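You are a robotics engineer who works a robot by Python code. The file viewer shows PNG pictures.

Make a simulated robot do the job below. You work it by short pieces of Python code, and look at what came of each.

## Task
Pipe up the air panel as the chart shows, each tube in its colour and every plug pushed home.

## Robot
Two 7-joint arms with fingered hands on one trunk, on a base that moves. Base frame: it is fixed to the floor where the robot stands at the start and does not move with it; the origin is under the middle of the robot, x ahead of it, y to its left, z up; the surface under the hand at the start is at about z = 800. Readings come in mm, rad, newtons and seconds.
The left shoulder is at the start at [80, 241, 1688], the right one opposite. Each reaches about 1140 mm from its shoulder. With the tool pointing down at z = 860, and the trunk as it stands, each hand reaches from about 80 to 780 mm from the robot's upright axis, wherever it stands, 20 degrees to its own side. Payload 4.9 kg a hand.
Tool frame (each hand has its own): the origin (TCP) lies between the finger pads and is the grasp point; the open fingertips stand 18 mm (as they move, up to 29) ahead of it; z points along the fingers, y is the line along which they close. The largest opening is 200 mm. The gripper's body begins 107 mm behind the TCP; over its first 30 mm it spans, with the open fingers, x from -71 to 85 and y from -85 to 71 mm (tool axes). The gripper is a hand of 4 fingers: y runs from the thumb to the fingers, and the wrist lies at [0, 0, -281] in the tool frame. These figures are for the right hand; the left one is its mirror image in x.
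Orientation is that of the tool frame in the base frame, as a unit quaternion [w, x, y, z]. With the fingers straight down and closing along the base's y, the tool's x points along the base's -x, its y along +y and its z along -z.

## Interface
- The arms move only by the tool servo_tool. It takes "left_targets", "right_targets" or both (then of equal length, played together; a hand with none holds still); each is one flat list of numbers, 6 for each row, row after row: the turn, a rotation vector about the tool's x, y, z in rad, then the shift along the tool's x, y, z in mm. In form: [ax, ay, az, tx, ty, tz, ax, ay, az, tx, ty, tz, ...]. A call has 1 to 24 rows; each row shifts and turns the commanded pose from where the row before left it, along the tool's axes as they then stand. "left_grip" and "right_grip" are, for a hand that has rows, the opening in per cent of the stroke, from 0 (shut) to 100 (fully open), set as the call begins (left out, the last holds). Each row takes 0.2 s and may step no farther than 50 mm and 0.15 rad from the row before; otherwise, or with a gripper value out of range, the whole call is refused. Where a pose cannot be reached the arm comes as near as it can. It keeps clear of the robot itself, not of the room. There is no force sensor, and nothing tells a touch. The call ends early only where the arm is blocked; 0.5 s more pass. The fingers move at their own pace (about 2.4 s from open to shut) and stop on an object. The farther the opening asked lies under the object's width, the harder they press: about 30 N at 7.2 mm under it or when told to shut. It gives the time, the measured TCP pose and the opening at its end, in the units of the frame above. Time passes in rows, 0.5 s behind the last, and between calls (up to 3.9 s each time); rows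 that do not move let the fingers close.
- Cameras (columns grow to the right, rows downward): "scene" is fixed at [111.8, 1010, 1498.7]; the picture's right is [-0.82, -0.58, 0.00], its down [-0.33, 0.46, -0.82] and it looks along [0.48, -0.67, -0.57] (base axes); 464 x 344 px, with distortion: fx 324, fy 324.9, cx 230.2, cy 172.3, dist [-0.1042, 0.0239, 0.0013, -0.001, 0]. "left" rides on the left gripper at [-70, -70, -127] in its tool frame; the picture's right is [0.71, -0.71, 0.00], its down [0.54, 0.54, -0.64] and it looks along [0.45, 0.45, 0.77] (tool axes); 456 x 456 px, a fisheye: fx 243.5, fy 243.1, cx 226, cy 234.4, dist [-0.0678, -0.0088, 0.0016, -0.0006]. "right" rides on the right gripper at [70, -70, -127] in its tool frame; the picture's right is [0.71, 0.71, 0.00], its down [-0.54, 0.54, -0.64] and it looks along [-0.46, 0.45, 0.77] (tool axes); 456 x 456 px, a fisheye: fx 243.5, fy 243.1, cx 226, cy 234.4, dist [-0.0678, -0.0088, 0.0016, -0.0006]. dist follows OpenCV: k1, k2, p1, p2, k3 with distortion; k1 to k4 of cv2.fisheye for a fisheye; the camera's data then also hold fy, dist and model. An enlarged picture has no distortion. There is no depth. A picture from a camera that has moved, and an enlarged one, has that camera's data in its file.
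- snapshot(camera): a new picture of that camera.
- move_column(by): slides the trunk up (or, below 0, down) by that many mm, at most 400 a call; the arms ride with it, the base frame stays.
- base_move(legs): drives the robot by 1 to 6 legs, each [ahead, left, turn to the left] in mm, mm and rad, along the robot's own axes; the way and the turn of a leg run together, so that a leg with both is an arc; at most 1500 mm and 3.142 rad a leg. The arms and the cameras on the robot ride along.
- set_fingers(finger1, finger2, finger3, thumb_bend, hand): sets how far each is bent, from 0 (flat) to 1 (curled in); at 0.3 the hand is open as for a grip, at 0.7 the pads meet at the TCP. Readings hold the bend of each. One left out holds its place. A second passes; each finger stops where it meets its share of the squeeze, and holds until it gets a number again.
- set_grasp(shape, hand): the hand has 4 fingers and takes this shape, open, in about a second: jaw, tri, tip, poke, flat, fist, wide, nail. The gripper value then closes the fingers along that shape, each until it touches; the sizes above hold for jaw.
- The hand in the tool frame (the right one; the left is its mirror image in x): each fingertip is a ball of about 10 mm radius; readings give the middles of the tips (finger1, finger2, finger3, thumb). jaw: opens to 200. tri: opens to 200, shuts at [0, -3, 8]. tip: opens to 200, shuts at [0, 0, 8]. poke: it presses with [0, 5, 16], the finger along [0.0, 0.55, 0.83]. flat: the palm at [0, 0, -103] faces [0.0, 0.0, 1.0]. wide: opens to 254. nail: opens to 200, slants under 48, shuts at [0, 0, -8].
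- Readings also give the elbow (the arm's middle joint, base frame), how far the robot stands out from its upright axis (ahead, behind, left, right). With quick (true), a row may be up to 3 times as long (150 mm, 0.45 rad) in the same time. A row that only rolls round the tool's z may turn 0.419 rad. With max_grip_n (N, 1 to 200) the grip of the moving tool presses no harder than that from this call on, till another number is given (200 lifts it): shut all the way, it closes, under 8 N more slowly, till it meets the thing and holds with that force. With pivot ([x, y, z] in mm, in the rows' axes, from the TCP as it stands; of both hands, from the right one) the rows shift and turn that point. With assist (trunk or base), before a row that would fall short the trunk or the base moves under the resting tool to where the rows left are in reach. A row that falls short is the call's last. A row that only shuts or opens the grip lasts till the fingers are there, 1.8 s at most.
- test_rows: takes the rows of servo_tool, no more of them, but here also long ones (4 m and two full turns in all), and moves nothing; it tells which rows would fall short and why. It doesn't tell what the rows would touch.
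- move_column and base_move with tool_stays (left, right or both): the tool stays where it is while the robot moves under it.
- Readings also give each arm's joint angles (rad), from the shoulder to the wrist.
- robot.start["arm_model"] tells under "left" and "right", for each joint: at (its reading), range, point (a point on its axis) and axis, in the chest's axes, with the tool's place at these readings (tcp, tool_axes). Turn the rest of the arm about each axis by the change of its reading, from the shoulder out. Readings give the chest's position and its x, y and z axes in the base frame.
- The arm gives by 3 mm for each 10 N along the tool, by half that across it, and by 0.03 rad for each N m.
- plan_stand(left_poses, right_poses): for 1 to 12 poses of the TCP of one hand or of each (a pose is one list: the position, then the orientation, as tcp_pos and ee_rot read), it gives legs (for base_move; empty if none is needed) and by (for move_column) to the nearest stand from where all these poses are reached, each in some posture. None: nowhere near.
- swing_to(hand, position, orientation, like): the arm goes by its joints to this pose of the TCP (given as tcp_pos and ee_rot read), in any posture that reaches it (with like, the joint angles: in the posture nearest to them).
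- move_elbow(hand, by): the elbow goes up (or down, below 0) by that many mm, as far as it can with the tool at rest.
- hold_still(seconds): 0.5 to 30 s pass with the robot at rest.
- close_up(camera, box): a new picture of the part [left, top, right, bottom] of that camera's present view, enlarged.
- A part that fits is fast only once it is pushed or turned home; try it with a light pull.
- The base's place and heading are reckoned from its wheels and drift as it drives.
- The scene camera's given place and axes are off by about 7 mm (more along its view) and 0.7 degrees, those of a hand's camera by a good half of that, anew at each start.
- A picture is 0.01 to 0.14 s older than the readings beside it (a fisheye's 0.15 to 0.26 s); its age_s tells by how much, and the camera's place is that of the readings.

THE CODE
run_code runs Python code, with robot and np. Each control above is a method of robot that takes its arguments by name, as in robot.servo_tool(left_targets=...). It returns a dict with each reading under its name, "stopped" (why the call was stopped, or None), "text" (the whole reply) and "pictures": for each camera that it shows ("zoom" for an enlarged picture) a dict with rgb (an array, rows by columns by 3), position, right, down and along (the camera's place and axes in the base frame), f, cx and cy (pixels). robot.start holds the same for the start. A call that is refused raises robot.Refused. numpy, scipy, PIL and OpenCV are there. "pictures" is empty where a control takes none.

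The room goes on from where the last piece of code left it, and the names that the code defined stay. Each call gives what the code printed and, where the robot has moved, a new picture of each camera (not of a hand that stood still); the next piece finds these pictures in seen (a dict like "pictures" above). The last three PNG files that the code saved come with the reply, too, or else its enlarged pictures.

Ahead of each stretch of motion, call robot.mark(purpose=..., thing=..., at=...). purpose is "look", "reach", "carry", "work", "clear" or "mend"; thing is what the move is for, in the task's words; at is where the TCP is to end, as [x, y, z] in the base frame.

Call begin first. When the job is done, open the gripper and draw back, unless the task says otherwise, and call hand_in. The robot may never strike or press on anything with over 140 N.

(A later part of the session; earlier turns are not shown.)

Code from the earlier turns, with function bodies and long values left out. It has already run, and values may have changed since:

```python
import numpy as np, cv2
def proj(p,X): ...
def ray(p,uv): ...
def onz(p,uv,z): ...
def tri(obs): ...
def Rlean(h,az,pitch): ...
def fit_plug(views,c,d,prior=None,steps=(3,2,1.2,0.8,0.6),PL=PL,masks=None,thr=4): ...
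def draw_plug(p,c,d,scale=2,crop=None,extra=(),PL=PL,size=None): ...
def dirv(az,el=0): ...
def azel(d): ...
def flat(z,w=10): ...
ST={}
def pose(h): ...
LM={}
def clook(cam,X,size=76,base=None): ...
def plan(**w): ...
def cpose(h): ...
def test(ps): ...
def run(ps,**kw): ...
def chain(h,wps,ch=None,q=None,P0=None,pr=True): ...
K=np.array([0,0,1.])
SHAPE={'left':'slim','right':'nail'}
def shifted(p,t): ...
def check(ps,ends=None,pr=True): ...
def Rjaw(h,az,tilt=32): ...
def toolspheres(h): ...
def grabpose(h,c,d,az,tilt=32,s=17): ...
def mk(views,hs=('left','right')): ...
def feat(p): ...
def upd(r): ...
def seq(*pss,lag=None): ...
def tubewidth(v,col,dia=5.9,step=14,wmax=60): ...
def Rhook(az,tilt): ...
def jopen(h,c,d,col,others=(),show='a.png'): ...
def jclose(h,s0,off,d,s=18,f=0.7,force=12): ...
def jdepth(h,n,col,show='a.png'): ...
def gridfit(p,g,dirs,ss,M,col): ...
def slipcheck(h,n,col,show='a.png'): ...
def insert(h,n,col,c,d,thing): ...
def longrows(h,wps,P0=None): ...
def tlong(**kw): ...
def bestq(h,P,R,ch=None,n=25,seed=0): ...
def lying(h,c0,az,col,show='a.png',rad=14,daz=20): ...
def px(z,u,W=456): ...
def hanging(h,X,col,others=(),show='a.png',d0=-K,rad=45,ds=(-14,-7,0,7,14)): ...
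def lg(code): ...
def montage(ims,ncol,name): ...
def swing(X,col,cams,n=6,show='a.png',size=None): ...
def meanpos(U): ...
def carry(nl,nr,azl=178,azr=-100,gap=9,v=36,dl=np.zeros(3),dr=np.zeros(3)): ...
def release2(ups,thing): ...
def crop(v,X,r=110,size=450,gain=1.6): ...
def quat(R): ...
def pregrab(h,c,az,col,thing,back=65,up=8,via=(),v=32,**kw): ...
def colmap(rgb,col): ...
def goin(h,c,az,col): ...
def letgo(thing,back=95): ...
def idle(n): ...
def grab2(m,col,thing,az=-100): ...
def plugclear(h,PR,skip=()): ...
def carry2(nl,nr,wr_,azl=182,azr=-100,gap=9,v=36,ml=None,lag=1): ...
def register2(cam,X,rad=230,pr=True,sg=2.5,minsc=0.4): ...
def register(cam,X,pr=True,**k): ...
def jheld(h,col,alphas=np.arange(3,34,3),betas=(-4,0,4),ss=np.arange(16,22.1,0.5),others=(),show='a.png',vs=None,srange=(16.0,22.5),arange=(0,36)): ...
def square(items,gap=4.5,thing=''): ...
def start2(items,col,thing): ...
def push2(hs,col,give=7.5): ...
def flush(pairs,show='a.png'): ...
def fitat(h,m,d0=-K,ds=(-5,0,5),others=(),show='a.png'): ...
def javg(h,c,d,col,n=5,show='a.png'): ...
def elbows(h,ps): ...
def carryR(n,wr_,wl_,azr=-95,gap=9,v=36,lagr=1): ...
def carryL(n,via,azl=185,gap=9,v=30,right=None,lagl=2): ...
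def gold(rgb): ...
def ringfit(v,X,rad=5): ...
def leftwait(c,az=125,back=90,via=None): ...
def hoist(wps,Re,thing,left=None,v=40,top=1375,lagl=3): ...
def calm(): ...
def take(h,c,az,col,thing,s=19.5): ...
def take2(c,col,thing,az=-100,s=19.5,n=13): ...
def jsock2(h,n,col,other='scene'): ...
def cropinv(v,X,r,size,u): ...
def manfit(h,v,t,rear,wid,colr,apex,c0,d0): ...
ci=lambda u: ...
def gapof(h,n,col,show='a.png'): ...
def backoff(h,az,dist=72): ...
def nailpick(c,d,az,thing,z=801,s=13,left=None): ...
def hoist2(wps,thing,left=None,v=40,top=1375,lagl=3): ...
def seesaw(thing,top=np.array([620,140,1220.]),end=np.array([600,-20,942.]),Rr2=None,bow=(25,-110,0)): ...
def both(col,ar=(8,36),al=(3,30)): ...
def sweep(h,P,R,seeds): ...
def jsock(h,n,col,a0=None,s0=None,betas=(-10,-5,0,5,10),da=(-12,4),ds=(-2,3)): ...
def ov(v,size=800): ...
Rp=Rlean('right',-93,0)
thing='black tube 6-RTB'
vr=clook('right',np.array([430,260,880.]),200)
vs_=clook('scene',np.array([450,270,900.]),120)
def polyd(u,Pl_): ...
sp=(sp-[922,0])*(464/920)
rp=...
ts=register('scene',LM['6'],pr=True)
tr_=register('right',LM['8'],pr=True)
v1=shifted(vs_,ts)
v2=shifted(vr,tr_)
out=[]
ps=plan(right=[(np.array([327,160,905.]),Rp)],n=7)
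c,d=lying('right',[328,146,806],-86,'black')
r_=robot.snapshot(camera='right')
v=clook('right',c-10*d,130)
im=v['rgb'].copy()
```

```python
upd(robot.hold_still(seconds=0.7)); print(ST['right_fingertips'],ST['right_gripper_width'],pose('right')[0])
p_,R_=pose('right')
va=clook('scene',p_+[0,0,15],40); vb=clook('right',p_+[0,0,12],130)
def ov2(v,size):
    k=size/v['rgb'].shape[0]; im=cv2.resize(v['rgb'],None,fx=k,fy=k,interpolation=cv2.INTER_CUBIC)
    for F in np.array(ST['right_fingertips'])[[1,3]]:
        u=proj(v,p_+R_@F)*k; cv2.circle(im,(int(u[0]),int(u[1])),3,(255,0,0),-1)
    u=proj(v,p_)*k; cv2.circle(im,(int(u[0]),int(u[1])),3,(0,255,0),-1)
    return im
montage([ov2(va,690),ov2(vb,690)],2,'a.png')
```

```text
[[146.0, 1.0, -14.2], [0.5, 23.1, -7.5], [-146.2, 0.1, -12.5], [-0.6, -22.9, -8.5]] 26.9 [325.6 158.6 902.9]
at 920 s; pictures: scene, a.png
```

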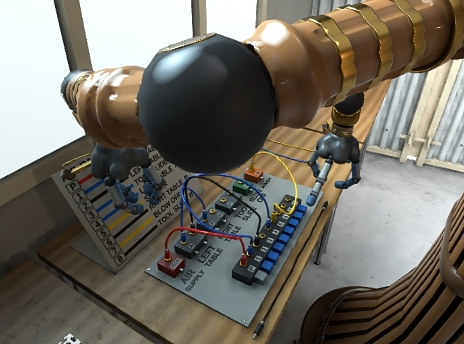

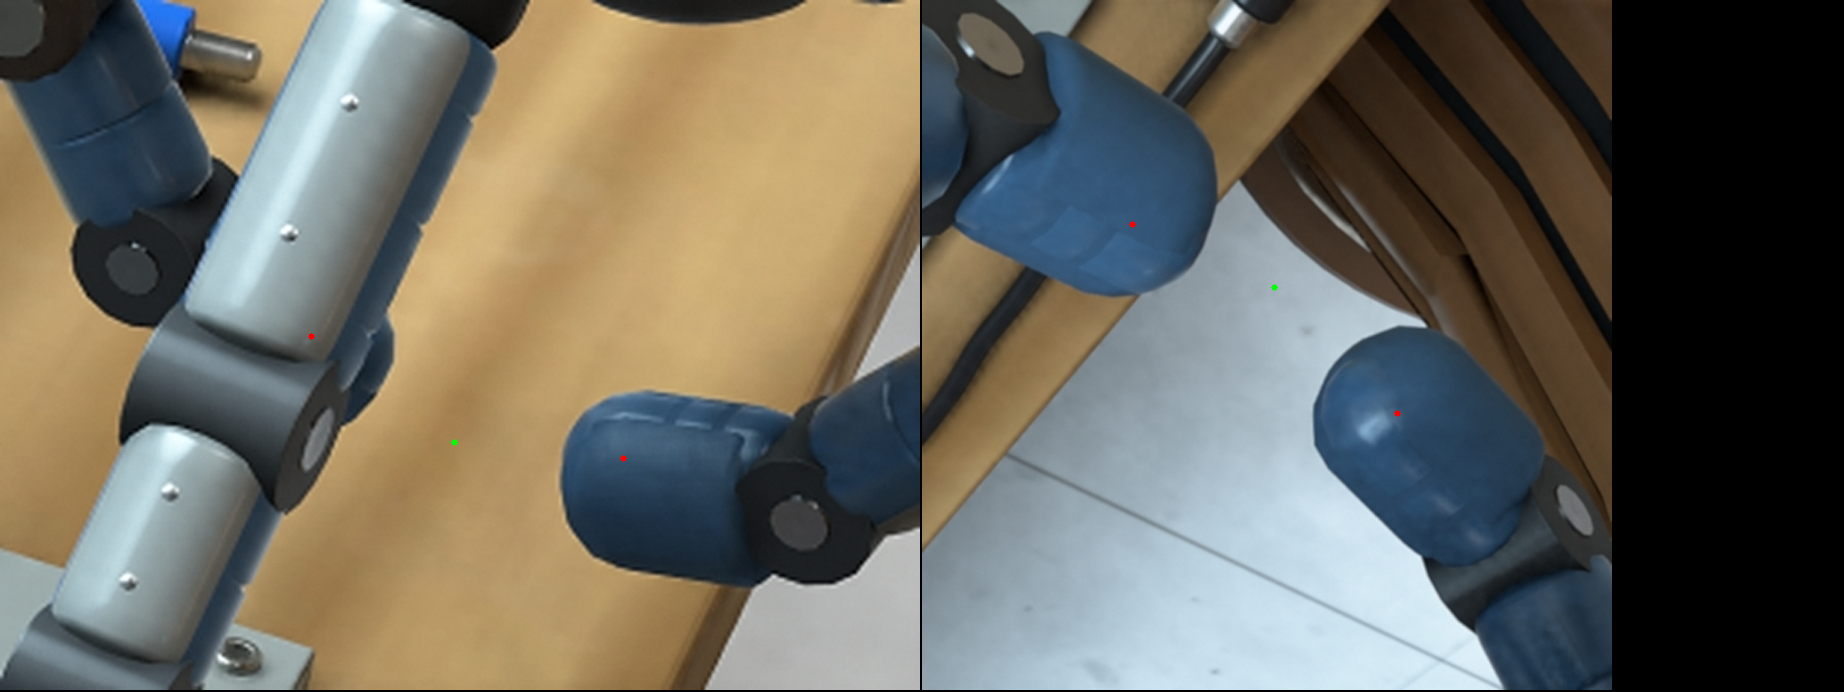

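```python
k=456/800
print('corner',onz(v,np.array([526,44])*k,809).round(1),'edge',[onz(v,np.array(u)*k,809).round(1) for u in[(400,240),(180,560)]],'table',[onz(v,np.array(u)*k,799).round(1) for u in[(790,175),(485,538),(270,795)]])
vv=clook('scene',np.array([345,110,805.]),36); im=cv2.resize(vv['rgb'],None,fx=2,fy=2,interpolation=cv2.INTER_CUBIC)
X0=onz(v,np.array([526,44])*k,809)
for z in(809,799):
    u=proj(vv,np.array([X0[0],X0[1],z]))*2; cv2.circle(im,(int(u[0]),int(u[1])),2,(255,0,0),-1)
im=draw_plug(vv,c,d,2,200,size=690) if False else im
for s_ in (13,0,-25.5):
    u=proj(vv,c+s_*d)*2; cv2.circle(im,(int(u[0]),int(u[1])),2,(0,255,0),-1)
montage([im],1,'a.png'); print(pose('right')[0],cpose('right')[0])
```

```text
corner [360.   87.6 809. ] edge [array([356. , 120.7, 809. ]), array([349.6, 192.5, 809. ])] table [array([312.2,  70.4, 799. ]), array([304.4, 151.5, 799. ]), array([296.5, 232.4, 799. ])]
[325.6 158.6 902.9] [327. 160. 905.]
at 920 s; pictures: a.png
```

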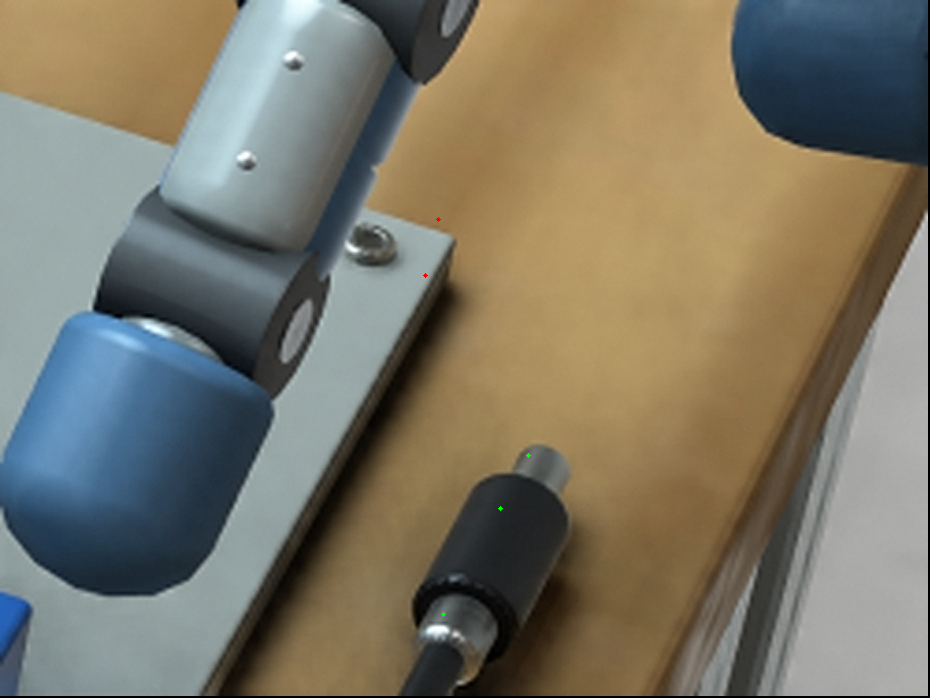

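```python
e_=pose('right')[0]-cpose('right')[0]; g=c-13*d-0.6*e_; g[2]=812-0.7*e_[2]; Rq=Rlean('right',-82,0)
robot.mark(purpose='reach',thing=thing,at=g.tolist())
ps=plan(right=[(g+[0,0,16],Rq),(g,Rq)],v=20); print(test(ps))
run(ps,right_grip=10); print(ST['right_fingertips'],ST['right_gripper_width'])
run(plan(right=[(g-[0,0,3],Rq)],n=2),right_grip=0,max_grip_n=3); print(ST['right_fingertips'],ST['right_gripper_width'])
va=clook('scene',c-13*d,40); vb=clook('right',c-13*d,130)
montage([cv2.resize(va['rgb'],None,fx=2,fy=2,interpolation=cv2.INTER_CUBIC),cv2.resize(vb['rgb'],(696,696),interpolation=cv2.INTER_CUBIC)],2,'a.png')
```

```text
every row is in reach
right at [327.9 153.9 812.7] err [-1.8  0.9 -0.8] [-3.  3.  8.] q [0.408, 1.192, -2.393, 2.061, 0.775, -1.133, -1.281] t 921.7
[[145.9, -0.1, -13.9], [-0.3, 18.5, -7.5], [-146.2, 0.1, -12.5], [-0.3, -19.8, -7.7]] 20.2
right at [328.1 154.3 809.3] err [-1.6  1.3 -1.2] [-3.  3.  8.] q [0.408, 1.19, -2.395, 2.056, 0.773, -1.131, -1.283] t 922.6
[[145.9, -0.1, -13.9], [-0.5, 12.4, -6.7], [-146.2, 0.1, -12.5], [-0.1, -12.3, -7.6]] 2.3
at 923 s; pictures: scene, right, a.png
```

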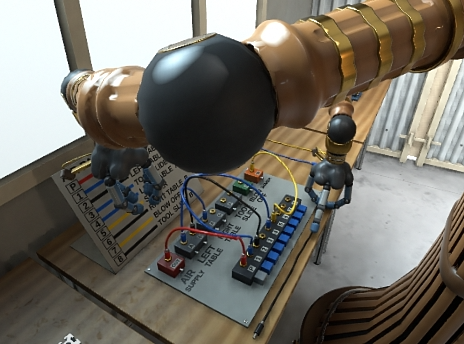

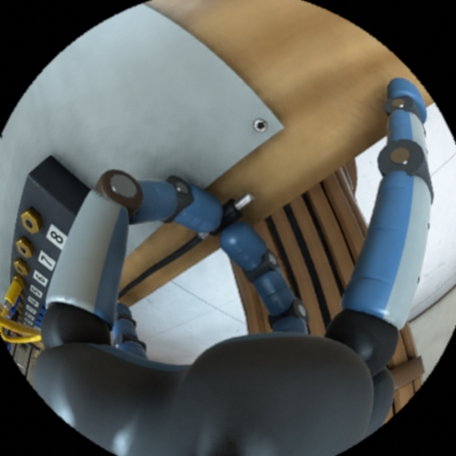

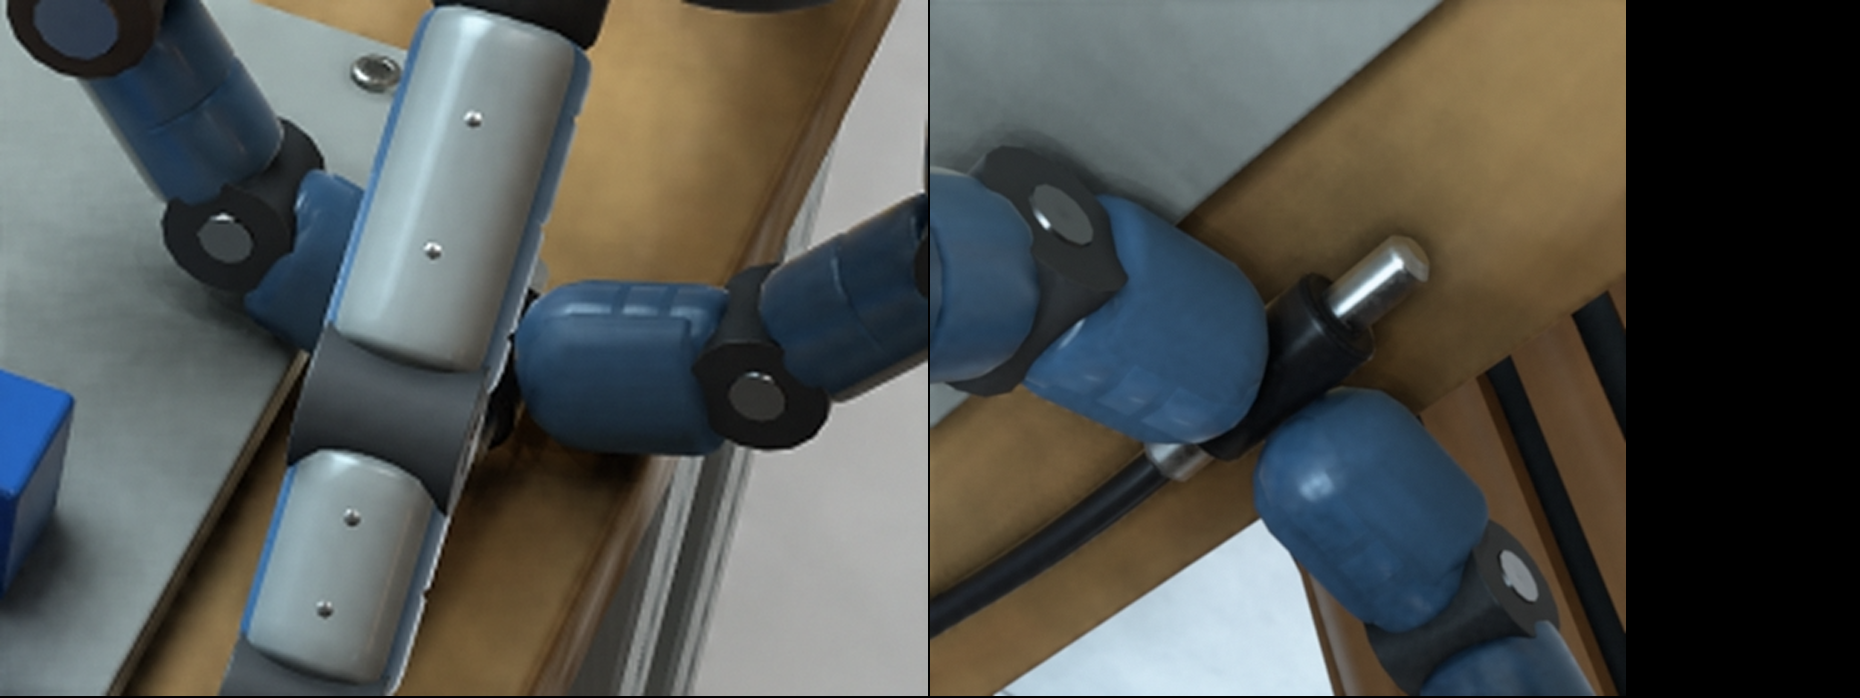

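```python
P,R=cpose('right'); robot.mark(purpose='carry',thing=thing,at=[352,5,810])
run(plan(right=[(P+36*d,R)],n=4)); print(ST['right_fingertips'],ST['right_gripper_width'])
vb=clook('right',pose('right')[0],130); montage([cv2.resize(vb['rgb'],(600,600),interpolation=cv2.INTER_CUBIC)],1,'a.png')
```

```text
right at [329.7 118.5 808.5] err [-3.1  1.3 -2. ] [1. 4. 8.] q [0.478, 1.227, -2.452, 2.089, 0.74, -1.087, -1.299] t 924.4
[[131.7, 0.3, -1.7], [-0.2, 13.1, -8.0], [-135.0, -0.1, -3.3], [-0.8, -12.7, -8.3]] 5.6
at 924 s; pictures: scene, right, a.png
```

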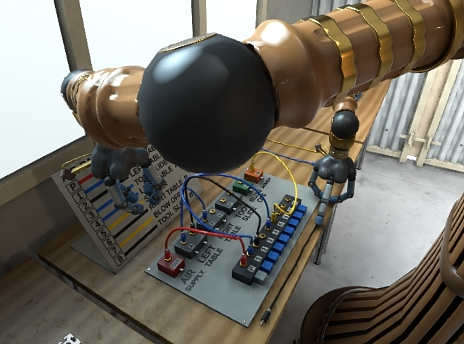

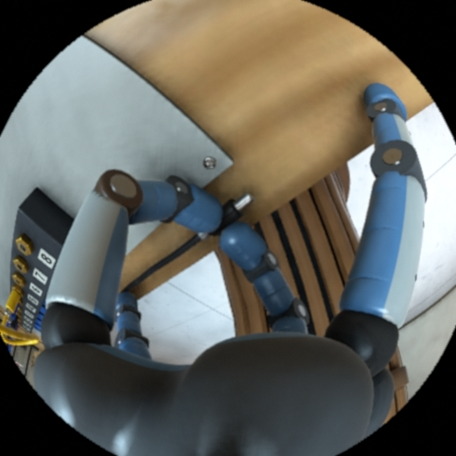

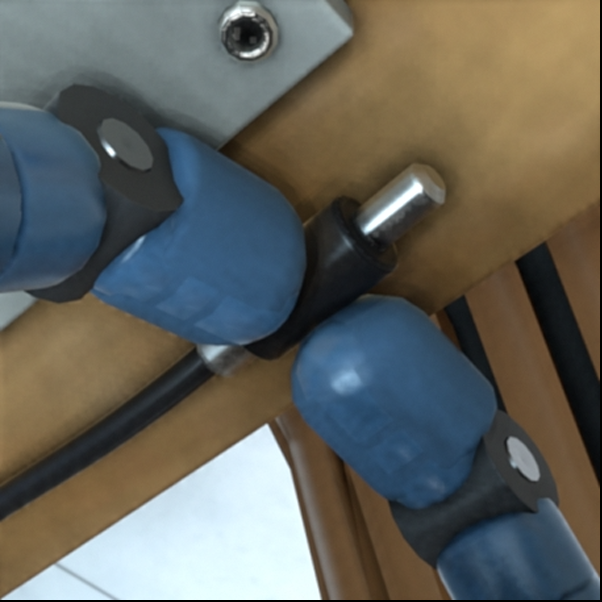

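```python
P,R=cpose('right'); Rq=Rlean('right',-79,0)
run(plan(right=[(P+50*d+[0,0,0.7],R),(np.array([354,0,P[2]+0.7]),Rq)],v=20)); print(ST['right_fingertips'],ST['right_gripper_width'])
vb=clook('right',pose('right')[0],130); montage([cv2.resize(vb['rgb'],(600,600),interpolation=cv2.INTER_CUBIC)],1,'a.png')
```

```text
right at [351.2   1.2 811. ] err [-2.8  1.2 -0.2] [8. 4. 5.] q [0.785, 1.304, -2.543, 2.131, 0.698, -0.998, -1.581] t 926.2
[[131.7, 0.3, -1.7], [-0.2, 13.1, -8.0], [-134.0, 0.4, -3.1], [-0.8, -12.7, -8.3]] 5.6
at 926 s; pictures: scene, right, a.png
```

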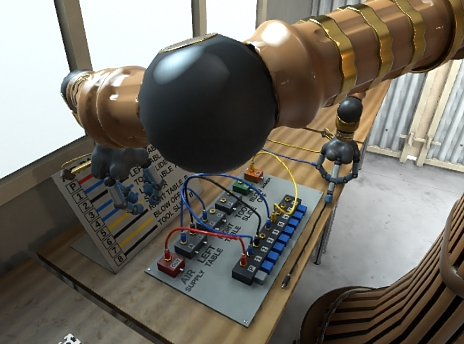

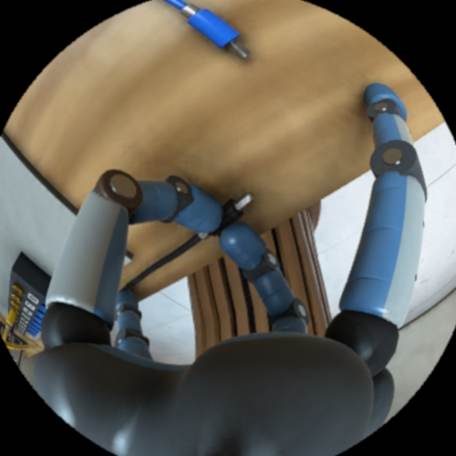

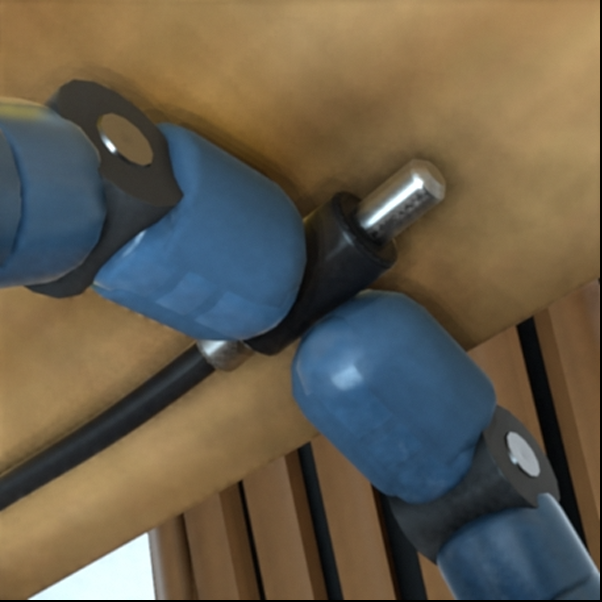

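```python
P,R=cpose('right')
robot.mark(purpose='reach',thing=thing,at=[351,1,801])
run(plan(right=[(P,R)],n=1),right_grip=13); print(ST['right_fingertips'],ST['right_gripper_width'])
p_=pose('right')[0]; v=clook('right',p_,130)
c0=np.array([p_[0],p_[1],805.8])+13*dirv(-80); c,d,q=fit_plug([v],c0,dirv(-80),prior=flat(805.8),masks=mk([v])); print(c.round(1),azel(d),q,(c-13*d-p_).round(1))
montage([draw_plug(v,c,d,3,45,size=500)],1,'a.png')
```

```text
right at [353.1   1.  809.3] err [-0.9  1.  -1.9] [5. 3. 5.] q [0.784, 1.306, -2.543, 2.133, 0.696, -1.002, -1.58] t 927.3
[[145.0, 0.0, -12.6], [0.4, 22.1, -8.0], [-145.0, 0.7, -13.5], [0.1, -23.0, -8.4]] 25.7
[356.1 -13.9 805.8] (-80.3, -0.0) (121, 123, 0.06) [ 0.8 -2.  -3.5]
at 927 s; pictures: scene, right, a.png
```

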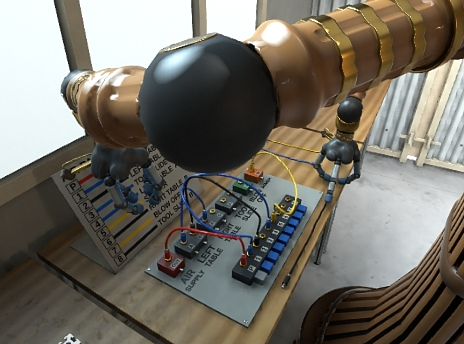

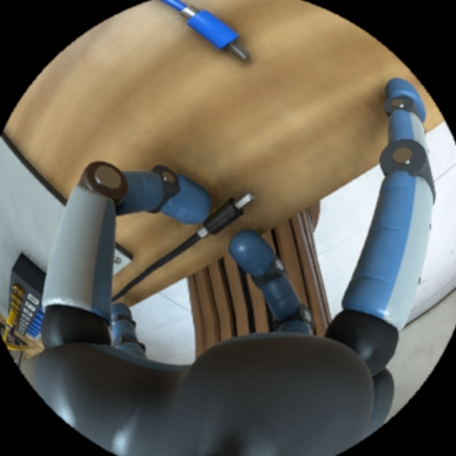

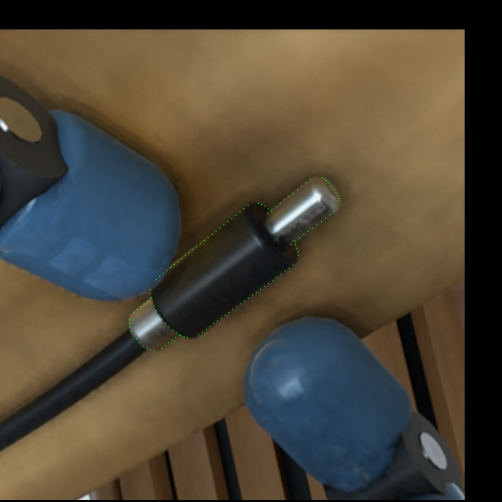

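```python
e_=pose('right')[0]-cpose('right')[0]; g=c-13*d-0.6*e_; g[2]=801-0.5*e_[2]; R=cpose('right')[1]
run(plan(right=[(g,R)],n=2))
run(plan(right=[(g,R)],n=1),right_grip=0,max_grip_n=5); print(ST['right_fingertips'],ST['right_gripper_width'])
robot.mark(purpose='carry',thing=thing,at=(g+[0,0,32]).tolist())
run(plan(right=[(g+[0,0,32],R)],n=4,ease=False)); print(ST['right_fingertips'],ST['right_gripper_width'])
montage([clook('right',pose('right')[0],90)['rgb']],1,'a.png')
```

```text
right at [353.5  -0.2 801.7] err [-1.   1.4 -0.2] [5. 3. 5.] q [0.782, 1.295, -2.55, 2.11, 0.691, -0.988, -1.585] t 928.0
right at [353.4  -0.5 801.8] err [-1.1  1.1 -0.1] [5. 3. 5.] q [0.782, 1.295, -2.55, 2.11, 0.691, -0.988, -1.585] t 928.7
[[146.1, -0.3, -12.7], [-0.1, 16.5, -8.1], [-145.1, 0.0, -14.0], [0.7, -15.2, -8.4]] 12.3
right at [353.8  -2.  832.1] err [-0.7 -0.4 -1.8] [4. 2. 5.] q [0.794, 1.346, -2.524, 2.183, 0.719, -1.018, -1.576] t 930.0
[[122.5, 0.0, 3.2], [0.3, 14.5, -9.2], [-123.0, 0.5, 2.8], [0.7, -15.2, -8.4]] 10.6
at 931 s; pictures: scene, right, a.png
```

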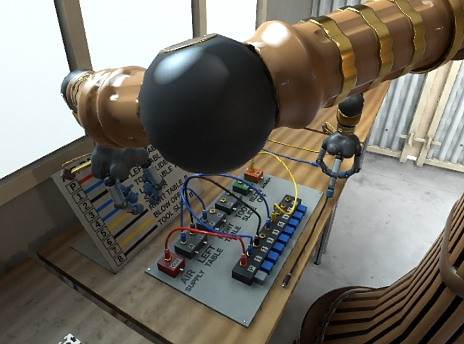

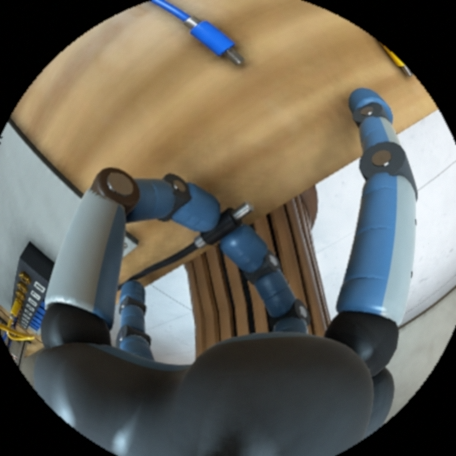

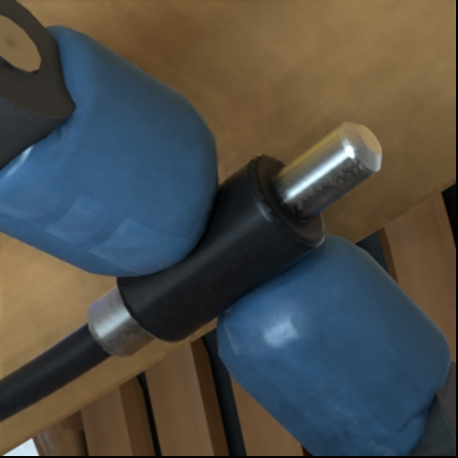

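```python
WR=[((420,-90,890),Rlean('right',-115,-6)),((470,-160,960),Rlean('right',-175,-12)),((520,-145,1090),Rlean('right',-222,-30)),((610,-75,1220),Rlean('right',-255,-50)),((690,5,1305),Rlean('right',85,-62))]
WR=[(np.array(w,float),R) for w,R in WR]
q=chain('right',WR)
Pl,Rl=cpose('left'); G,Rg,e=grabpose('left',np.array([687,-27,860.]),-K,152,s=20)
WL=[(np.array([636,630,1110.]),Rl),(np.array([640,440,1140.]),Rjaw('left',90,26)),(np.array([600,250,1120.]),Rjaw('left',115,30)),(np.array([585,150,1060.]),Rjaw('left',140,31))]
q=chain('left',WL+[(G+90*e+[0,0,12],Rg),(G,Rg)])
pr_=plan(right=WR,v=40,wr=0.148); pl_=plan(left=WL,v=34); print(len(pr_['right'][0]),len(pl_['left'][0]))
```

```text
right [420. -90. 890.] q [ 1.05  1.34 -2.29  2.14  0.96 -1.25 -1.4 ] worst 0.0 marg 0.09 elbow [ 307. -409. 1361.] wrist [ 432.  -63. 1169.]
right [ 470. -160.  960.] q [ 1.22  1.3  -2.    1.99  1.29 -1.47 -0.79] worst 0.0 marg 0.32 elbow [ 250. -439. 1354.] wrist [ 528. -155. 1235.]
right [ 520. -145. 1090.] q [ 1.19  1.37 -1.75  1.77  1.85 -1.57 -0.25] worst 0.0 marg 0.44 elbow [ 268. -442. 1395.] wrist [ 624. -239. 1333.]
right [ 610.  -75. 1220.] q [ 1.16  1.32 -1.52  1.64  2.18 -1.46  0.19] worst 0.0 marg 0.44 elbow [ 279. -432. 1380.] wrist [ 666. -283. 1400.]
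right [ 690.    5. 1305.] q [ 1.09  1.23 -1.36  1.69  2.14 -1.19  0.54] worst 0.0 marg 0.6 elbow [ 299. -409. 1349.] wrist [ 668. -242. 1437.]
left [ 636.  630. 1110.] q [ 1.18  1.46 -1.7   1.59  1.72 -1.45 -2.4 ] worst 0.0 marg 0.56 elbow [ 276.  825. 1438.] wrist [ 666.  694. 1382.]
left [ 640.  440. 1140.] q [ 1.1   1.37 -1.62  1.81  1.72 -1.28 -1.69] worst 0.0 marg 0.57 elbow [ 301.  803. 1399.] wrist [ 640.  563. 1392.]
left [ 600.  250. 1120.] q [ 0.93  1.27 -1.7   2.12  1.22 -1.1  -0.71] worst 0.0 marg 0.44 elbow [ 354.  748. 1353.] wrist [ 541.  377. 1363.]
left [ 585.  150. 1060.] q [ 0.7   1.06 -1.75  2.14  0.68 -1.31 -0.  ] worst 0.0 marg 0.41 elbow [ 391.  648. 1266.] wrist [ 474.  243. 1301.]
left [604.  17. 899.] q [ 0.32  0.8  -1.7   1.67  0.32 -1.23  0.23] worst 0.0 marg 0.5 elbow [ 382.  490. 1175.] wrist [ 472.   87. 1137.]
left [683. -25. 887.] q [ 0.11  0.85 -1.55  1.37  0.42 -1.09  0.15] worst 0.0 marg 0.82 elbow [ 408.  427. 1198.] wrist [ 552.   45. 1125.]
28 20
at 931 s; pictures: none, as the robot has not moved
```

```python
pr_=plan(right=WR[:2],v=36,wr=0.148); pl_=plan(left=WL[:2],n=len(pr_['right'][0])-1); ps=seq(pr_,pl_); t=test(ps); print(len(pr_['right'][0])-1,t); check(ps)
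assert t.startswith('every')
robot.mark(purpose='carry',thing=thing,at=[690,5,1375])
run(ps,right_grip=0,max_grip_n=10,left_grip=31); print(ST['right_fingertips'],ST['right_gripper_width'])
montage([clook('right',pose('right')[0],110)['rgb'],clook('scene',np.array([420,50,880.]),150)['rgb']],2,'a.png')
```

```text
13 every row is in reach
row, L-R, L-tube, R-tube, chord
0 581 | 1 585 | 2 593 | 3 599 | 4 603 | 5 606 | 6 607 | 7 607 | 8 604 | 9 596 | 10 571 | 11 542 | 12 517 | 13 504
right at [ 470.  -158.7  955.9] err [ 0.   1.3 -4.1] [ 4.  5. 11.] q [1.131, 1.466, -2.124, 2.0, 1.388, -1.262, -0.752] t 939.2
left at [ 636.8  440.4 1138.7] err [-3.2  0.4 -1.3] [-1. -7. -5.] q [1.117, 1.426, -1.67, 1.843, 1.752, -1.213, -1.698] t 939.2
[[116.4, 0.3, 6.2], [1.2, 13.8, -8.5], [-116.3, -0.2, 5.7], [0.0, -13.6, -8.1]] 10.3
at 940 s; pictures: scene, right, left, a.png
```

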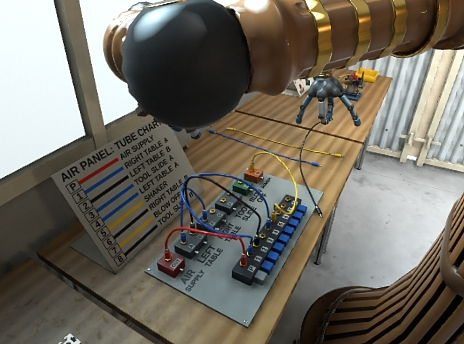

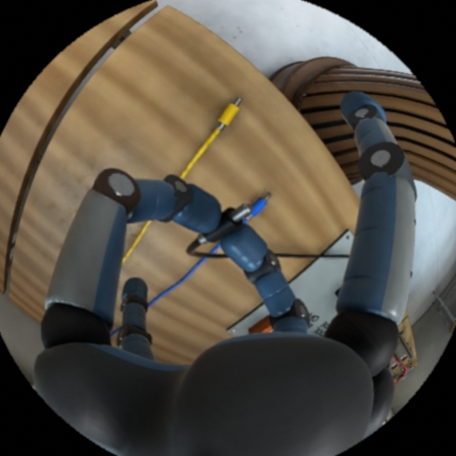

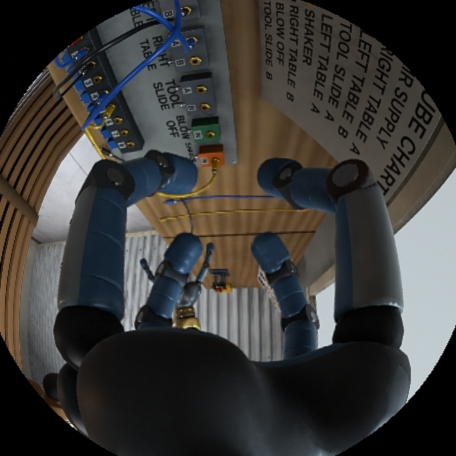

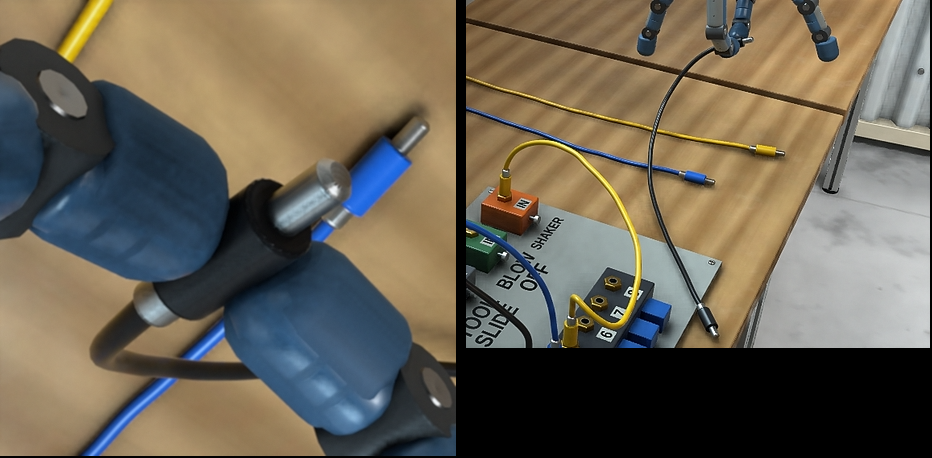

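```python
hoist2(WR[2:],thing,left=WL[2:],lagl=1)
calm()
X=np.array([687,-27,872.])
montage([clook('left',X,120)['rgb'],clook('scene',X,76)['rgb'],clook('right',pose('right')[0],110)['rgb']],3,'a.png')
```

```text
16 30 every row is in reach
row, L-R, L-tube, R-tube, chord
0 495 | 1 495 | 2 477 | 3 444 | 4 406 | 5 371 | 6 340 | 7 293 | 8 238 | 9 189 | 10 161 | 11 154 | 12 162 | 13 182 | 14 185 | 15 177 | 16 174 | 17 176 | 18 178 | 19 180 | 20 181 | 21 182 | 22 184 | 23 185 | 24 186 | 25 189 | 26 193 | 27 200 | 28 205 | 29 208
right at [ 690.6    7.1 1301.6] err [ 0.6  2.1 -3.4] [0. 1. 4.] q [1.126, 1.452, -1.581, 1.716, 2.417, -0.99, 0.365] t 944.5
left at [ 584.5  150.9 1060.1] err [-0.5  0.9  0.1] [ 1.  2. -2.] q [0.686, 1.148, -1.803, 2.157, 0.688, -1.253, 0.079] t 944.5
right at [ 691.3    7.3 1372.1] err [ 1.3  2.3 -2.9] [-3.  2.  2.] q [1.122, 1.543, -1.508, 1.723, 2.484, -1.018, 0.428] t 947.6
9.3
at 955 s; pictures: scene, right, left, a.png
```

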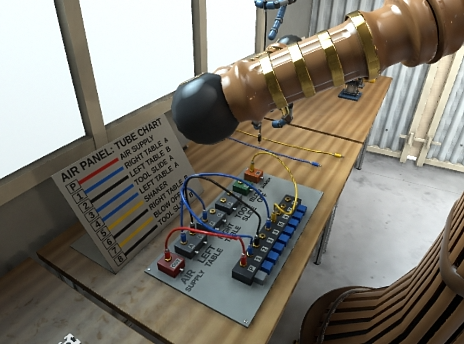

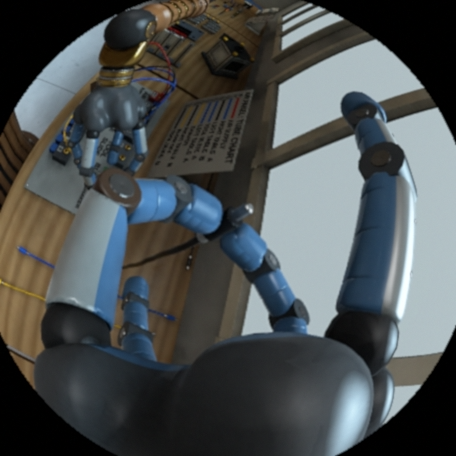

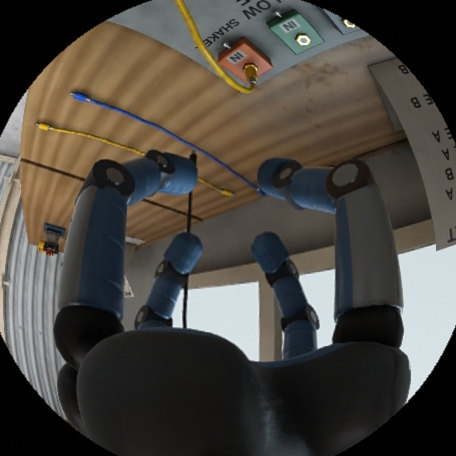

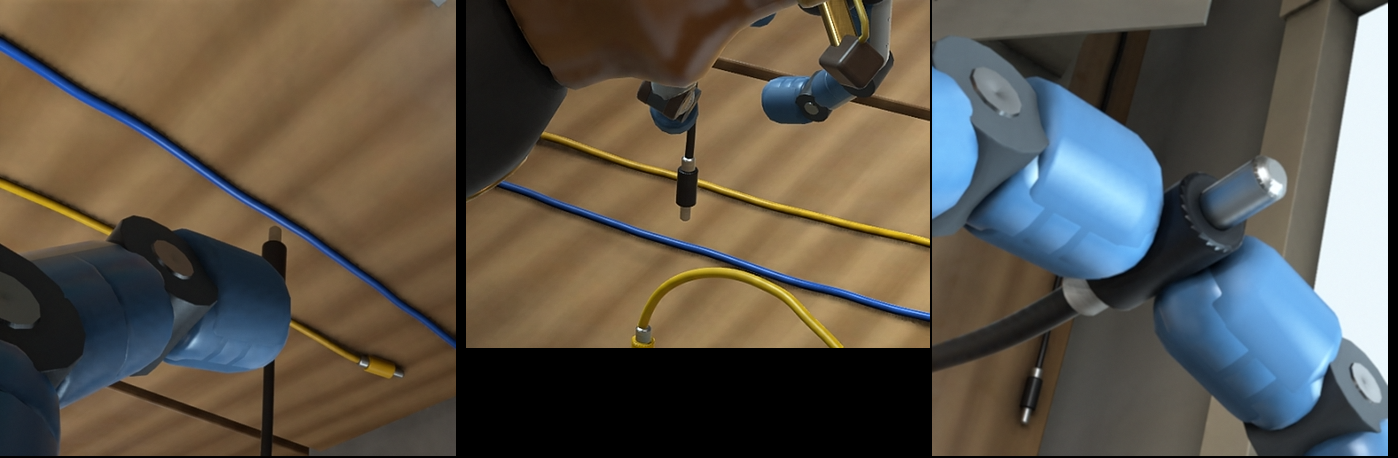

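```python
X=np.array([687,-27,872.]); vl=clook('left',X,120); vs_=clook('scene',X,76)
tip,e=tri([(vl,np.array([274.,226])),(vs_,np.array([219.,219]))]); print(tip.round(1),e)
vk=clook('right',np.array([960,250,805.]),110)
montage([cv2.resize(vk['rgb'],(800,800),interpolation=cv2.INTER_CUBIC),vl['rgb'],vs_['rgb']],3,'a.png') if False else montage([cv2.resize(vk['rgb'],(800,800),interpolation=cv2.INTER_CUBIC)],1,'a.png')
montage([vl['rgb'],vs_['rgb']],2,'b.png')
```

```text
[692.8 -21.1 840.9] [0.5, 0.5]
at 955 s; pictures: a.png, b.png
```

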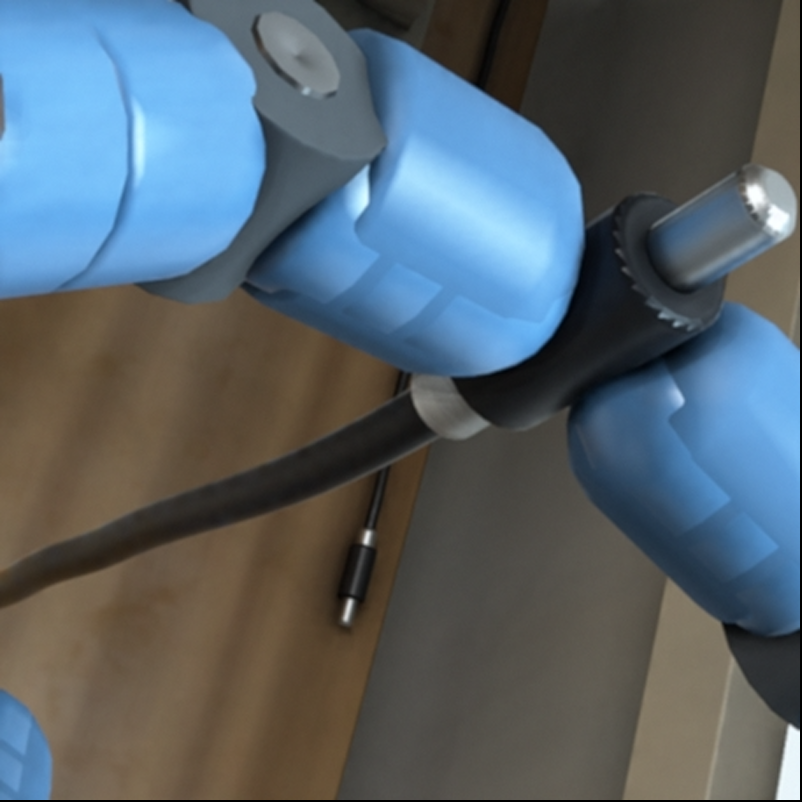

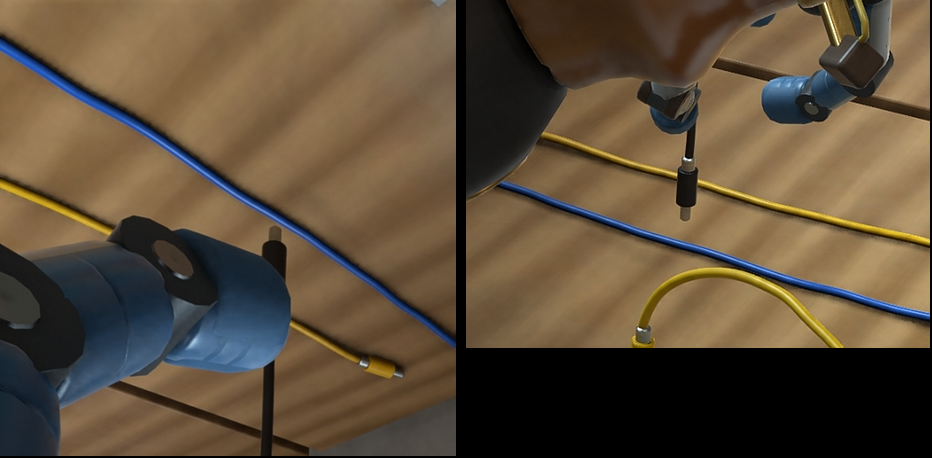

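```python
k=456/800; print('black3 tip',onz(vk,np.array([345,625])*k,805.8).round(1),'collar',onz(vk,np.array([370,530])*k,805.8).round(1),'tube',[onz(vk,np.array(u)*k,802).round() for u in[(403,380),(485,85),(500,10)]],'edge',[onz(vk,np.array(u)*k,799).round() for u in[(337,795),(400,570),(522,100),(547,5)]])
c=tip+13*K; G,Rg,e=grabpose('left',c,-K,152,s=20)
ps=plan(left=[(G+105*e+[0,0,55],Rg),(G+70*e+[0,0,8],Rg)],v=32); t=test(ps); print(t); assert t.startswith('every')
robot.mark(purpose='reach',thing=thing,at=G.tolist()); run(ps)
c,d,m=hanging('left',c+13*K,'black',others=('scene',))
```

```text
black3 tip [963.3 128.8 805.8] collar [958.4 176.2 805.8] tube [array([949., 256., 802.]), array([933., 432., 802.]), array([925., 480., 802.])] edge [array([993.,  57., 799.]), array([985., 168., 799.]), array([958., 441., 799.]), array([952., 505., 799.])]
every row is in reach
left at [625.6  12.8 889.8] err [-1.7 -0.9  1.1] [-0. -3.  2.] q [0.274, 0.897, -1.763, 1.621, 0.375, -1.161, 0.319] t 956.9
tri [691.4 -15.9 866.6] [1.29, 1.29]
guess [691.4 -15.9 866.6] fit [691.  -16.3 856.7] (152.2, -87.3) 15.9
at 957 s; pictures: scene, left, a.png
```

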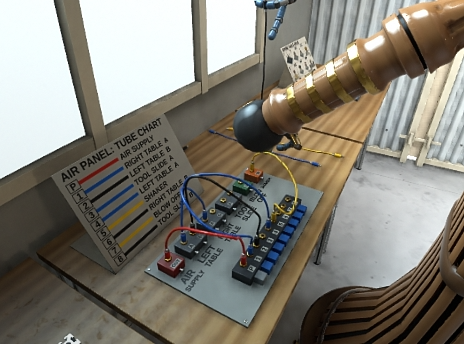

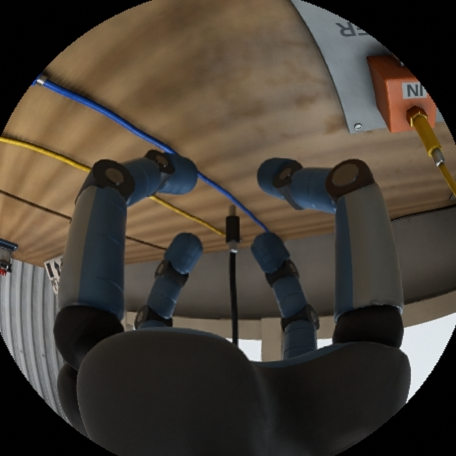

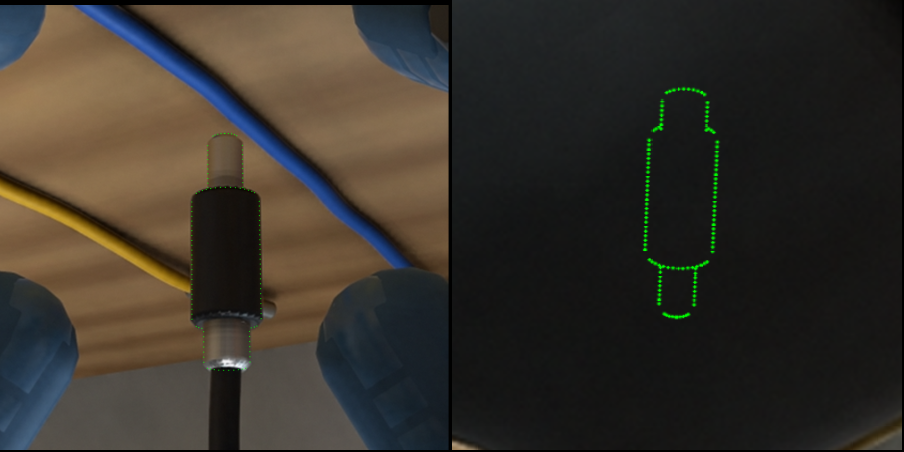

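```python
K3={'tip':np.array([963.3,128.8,805.8])}
c,d=take('left',c,152,'black',thing,s=19.5)
```

```text
left at [687.4 -13.6 882.8] err [-1.2 -0.   0.2] [ 2. -2.  3.] q [0.145, 0.937, -1.676, 1.401, 0.464, -1.052, 0.25] t 958.4
[[-3.4, -3.9, 26.5], [-3.4, -3.9, 26.5]]
s 18.2 off [3.8 3.  3.2] alpha 33.2
left at [691.6 -15.2 884.4] err [-0.8 -0.1  0.7] [ 1. -5. -1.] q [0.138, 0.942, -1.669, 1.389, 0.469, -1.047, 0.244] t 959.2
left at [691.2 -15.2 884.4] err [-1.2 -0.1  0.7] [ 1. -5. -1.] q [0.138, 0.942, -1.669, 1.391, 0.469, -1.047, 0.244] t 960.3
[[-15.2, 0.3, 7.7], [0.0, 15.4, 8.2], [13.7, 0.8, 7.2], [-0.3, -14.2, 6.8]] 10.8
[(1067, 15, 18.6), (1059, 15, 19.0), (1051, 21, 19.3), (1038, 14, 19.1), (1038, 21, 19.2), (925, 30, 17.0), (779, 27, 17.2)]
left plug [699.7 -20.3 860.4] (-27.2, -73.3) 1067 | tool [-3.8 -3.2 25.4] [-0.19 -0.19  0.96] alpha 15.5 toward -135 | s 18.1 xy [-0.4  0.2]
at 961 s; pictures: scene, left, b.png, a.png
```

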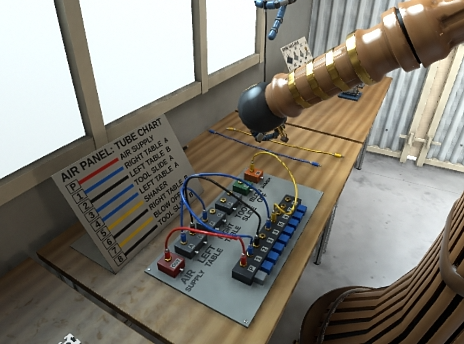

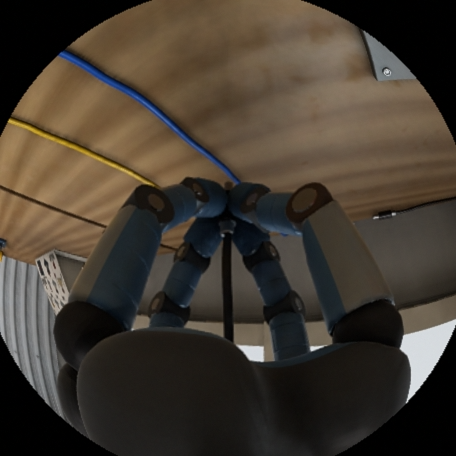

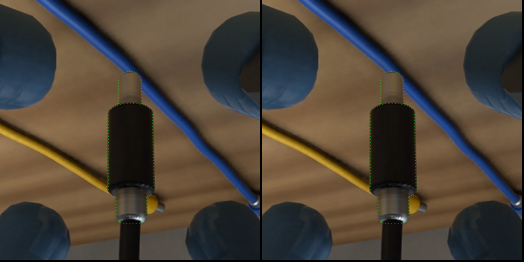

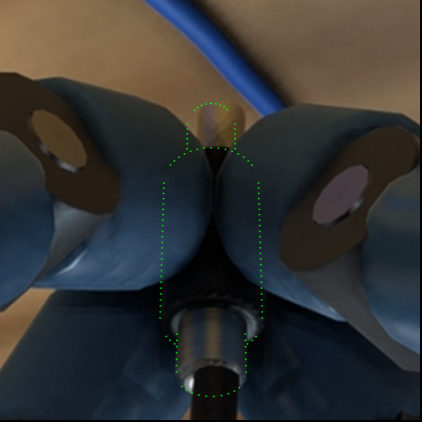

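```python
ps=seesaw(thing,end=np.array([600,-20,942.]))
robot.mark(purpose='carry',thing=thing,at=[620,140,1220]); run(ps); print(ST['right_fingertips'],ST['right_gripper_width'],ST['left_gripper_width'])
montage([clook('right',pose('right')[0],150)['rgb'],clook('scene',np.array([600,30,1050.]),150)['rgb']],2,'a.png')
```

```text
18 every row is in reach
row, L-R, L-tube, R-tube, chord
0 167 | 1 171 | 2 182 | 3 179 | 4 168 | 5 162 | 6 143 | 7 132 | 8 108 | 9 107 | 10 105 | 11 104 | 12 106 | 13 112 | 14 125 | 15 146 | 16 167 | 17 179 | 18 186
[491, 477, 451, 414, 369, 327, 289, 254, 225, 201, 186, 181, 187, 201, 223, 250, 281, 307, 321]
right at [598.4 -17.6 940.1] err [-1.6  2.4 -1.9] [-3.  3.  7.] q [1.182, 1.094, -1.881, 1.82, 1.358, -1.044, -1.546] t 964.6
left at [ 617.9  141.  1219.7] err [-2.1  1.  -0.3] [ 1. -3.  5.] q [0.78, 1.278, -1.627, 2.288, 0.757, -1.07, -0.021] t 964.6
[[116.4, 0.3, 6.2], [0.1, 12.7, -8.7], [-115.9, 0.6, 6.4], [0.5, -13.6, -7.5]] 8.8 9.9
at 965 s; pictures: scene, right, left, a.png
```

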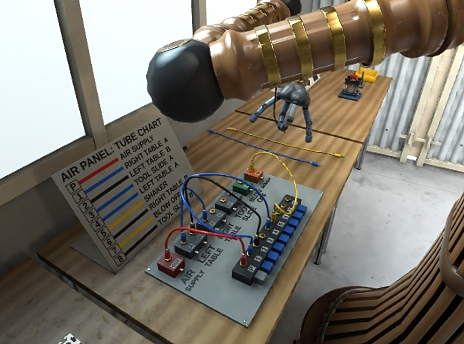

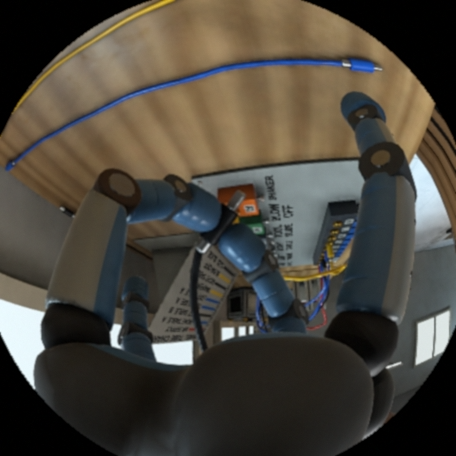

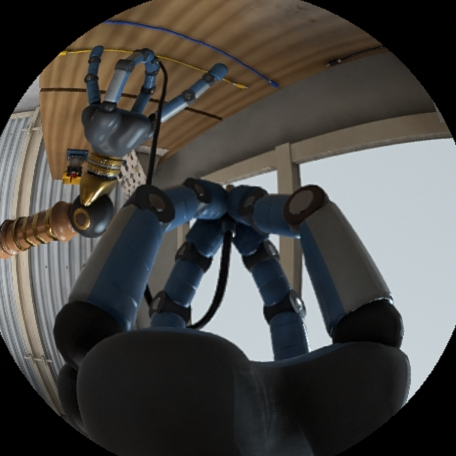

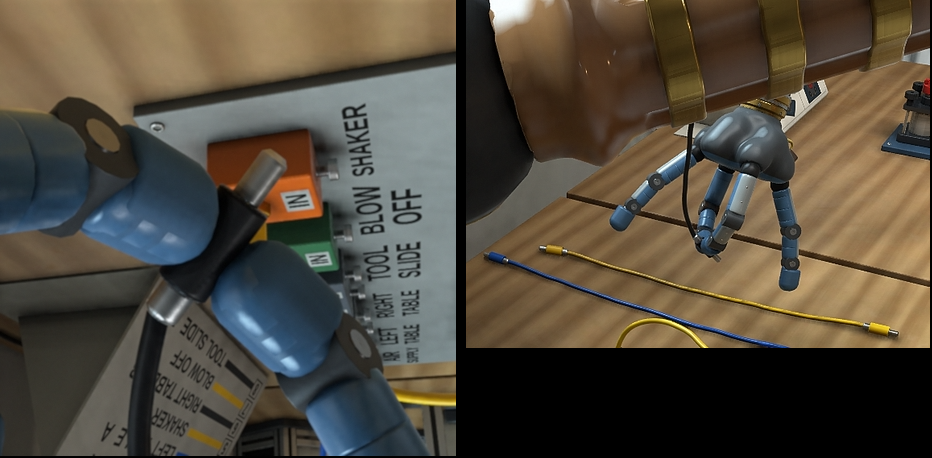

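```python
letgo(thing,back=60); calm()
U=swing(np.array([585,40,900.]),'black',('right','scene'),n=3)
```

```text
right at [589.2 -77.9 929.8] err [-0.4  1.2 -4.2] [-1.  3.  7.] q [1.311, 1.082, -1.894, 1.766, 1.484, -1.031, -1.768] t 968.0
right [[598, 52, 967], [598, 52, 966], [598, 52, 967]]
scene [[565, 28, 904], [565, 29, 902], [569, 30, 903]]
at 994 s; pictures: scene, right, a.png
```

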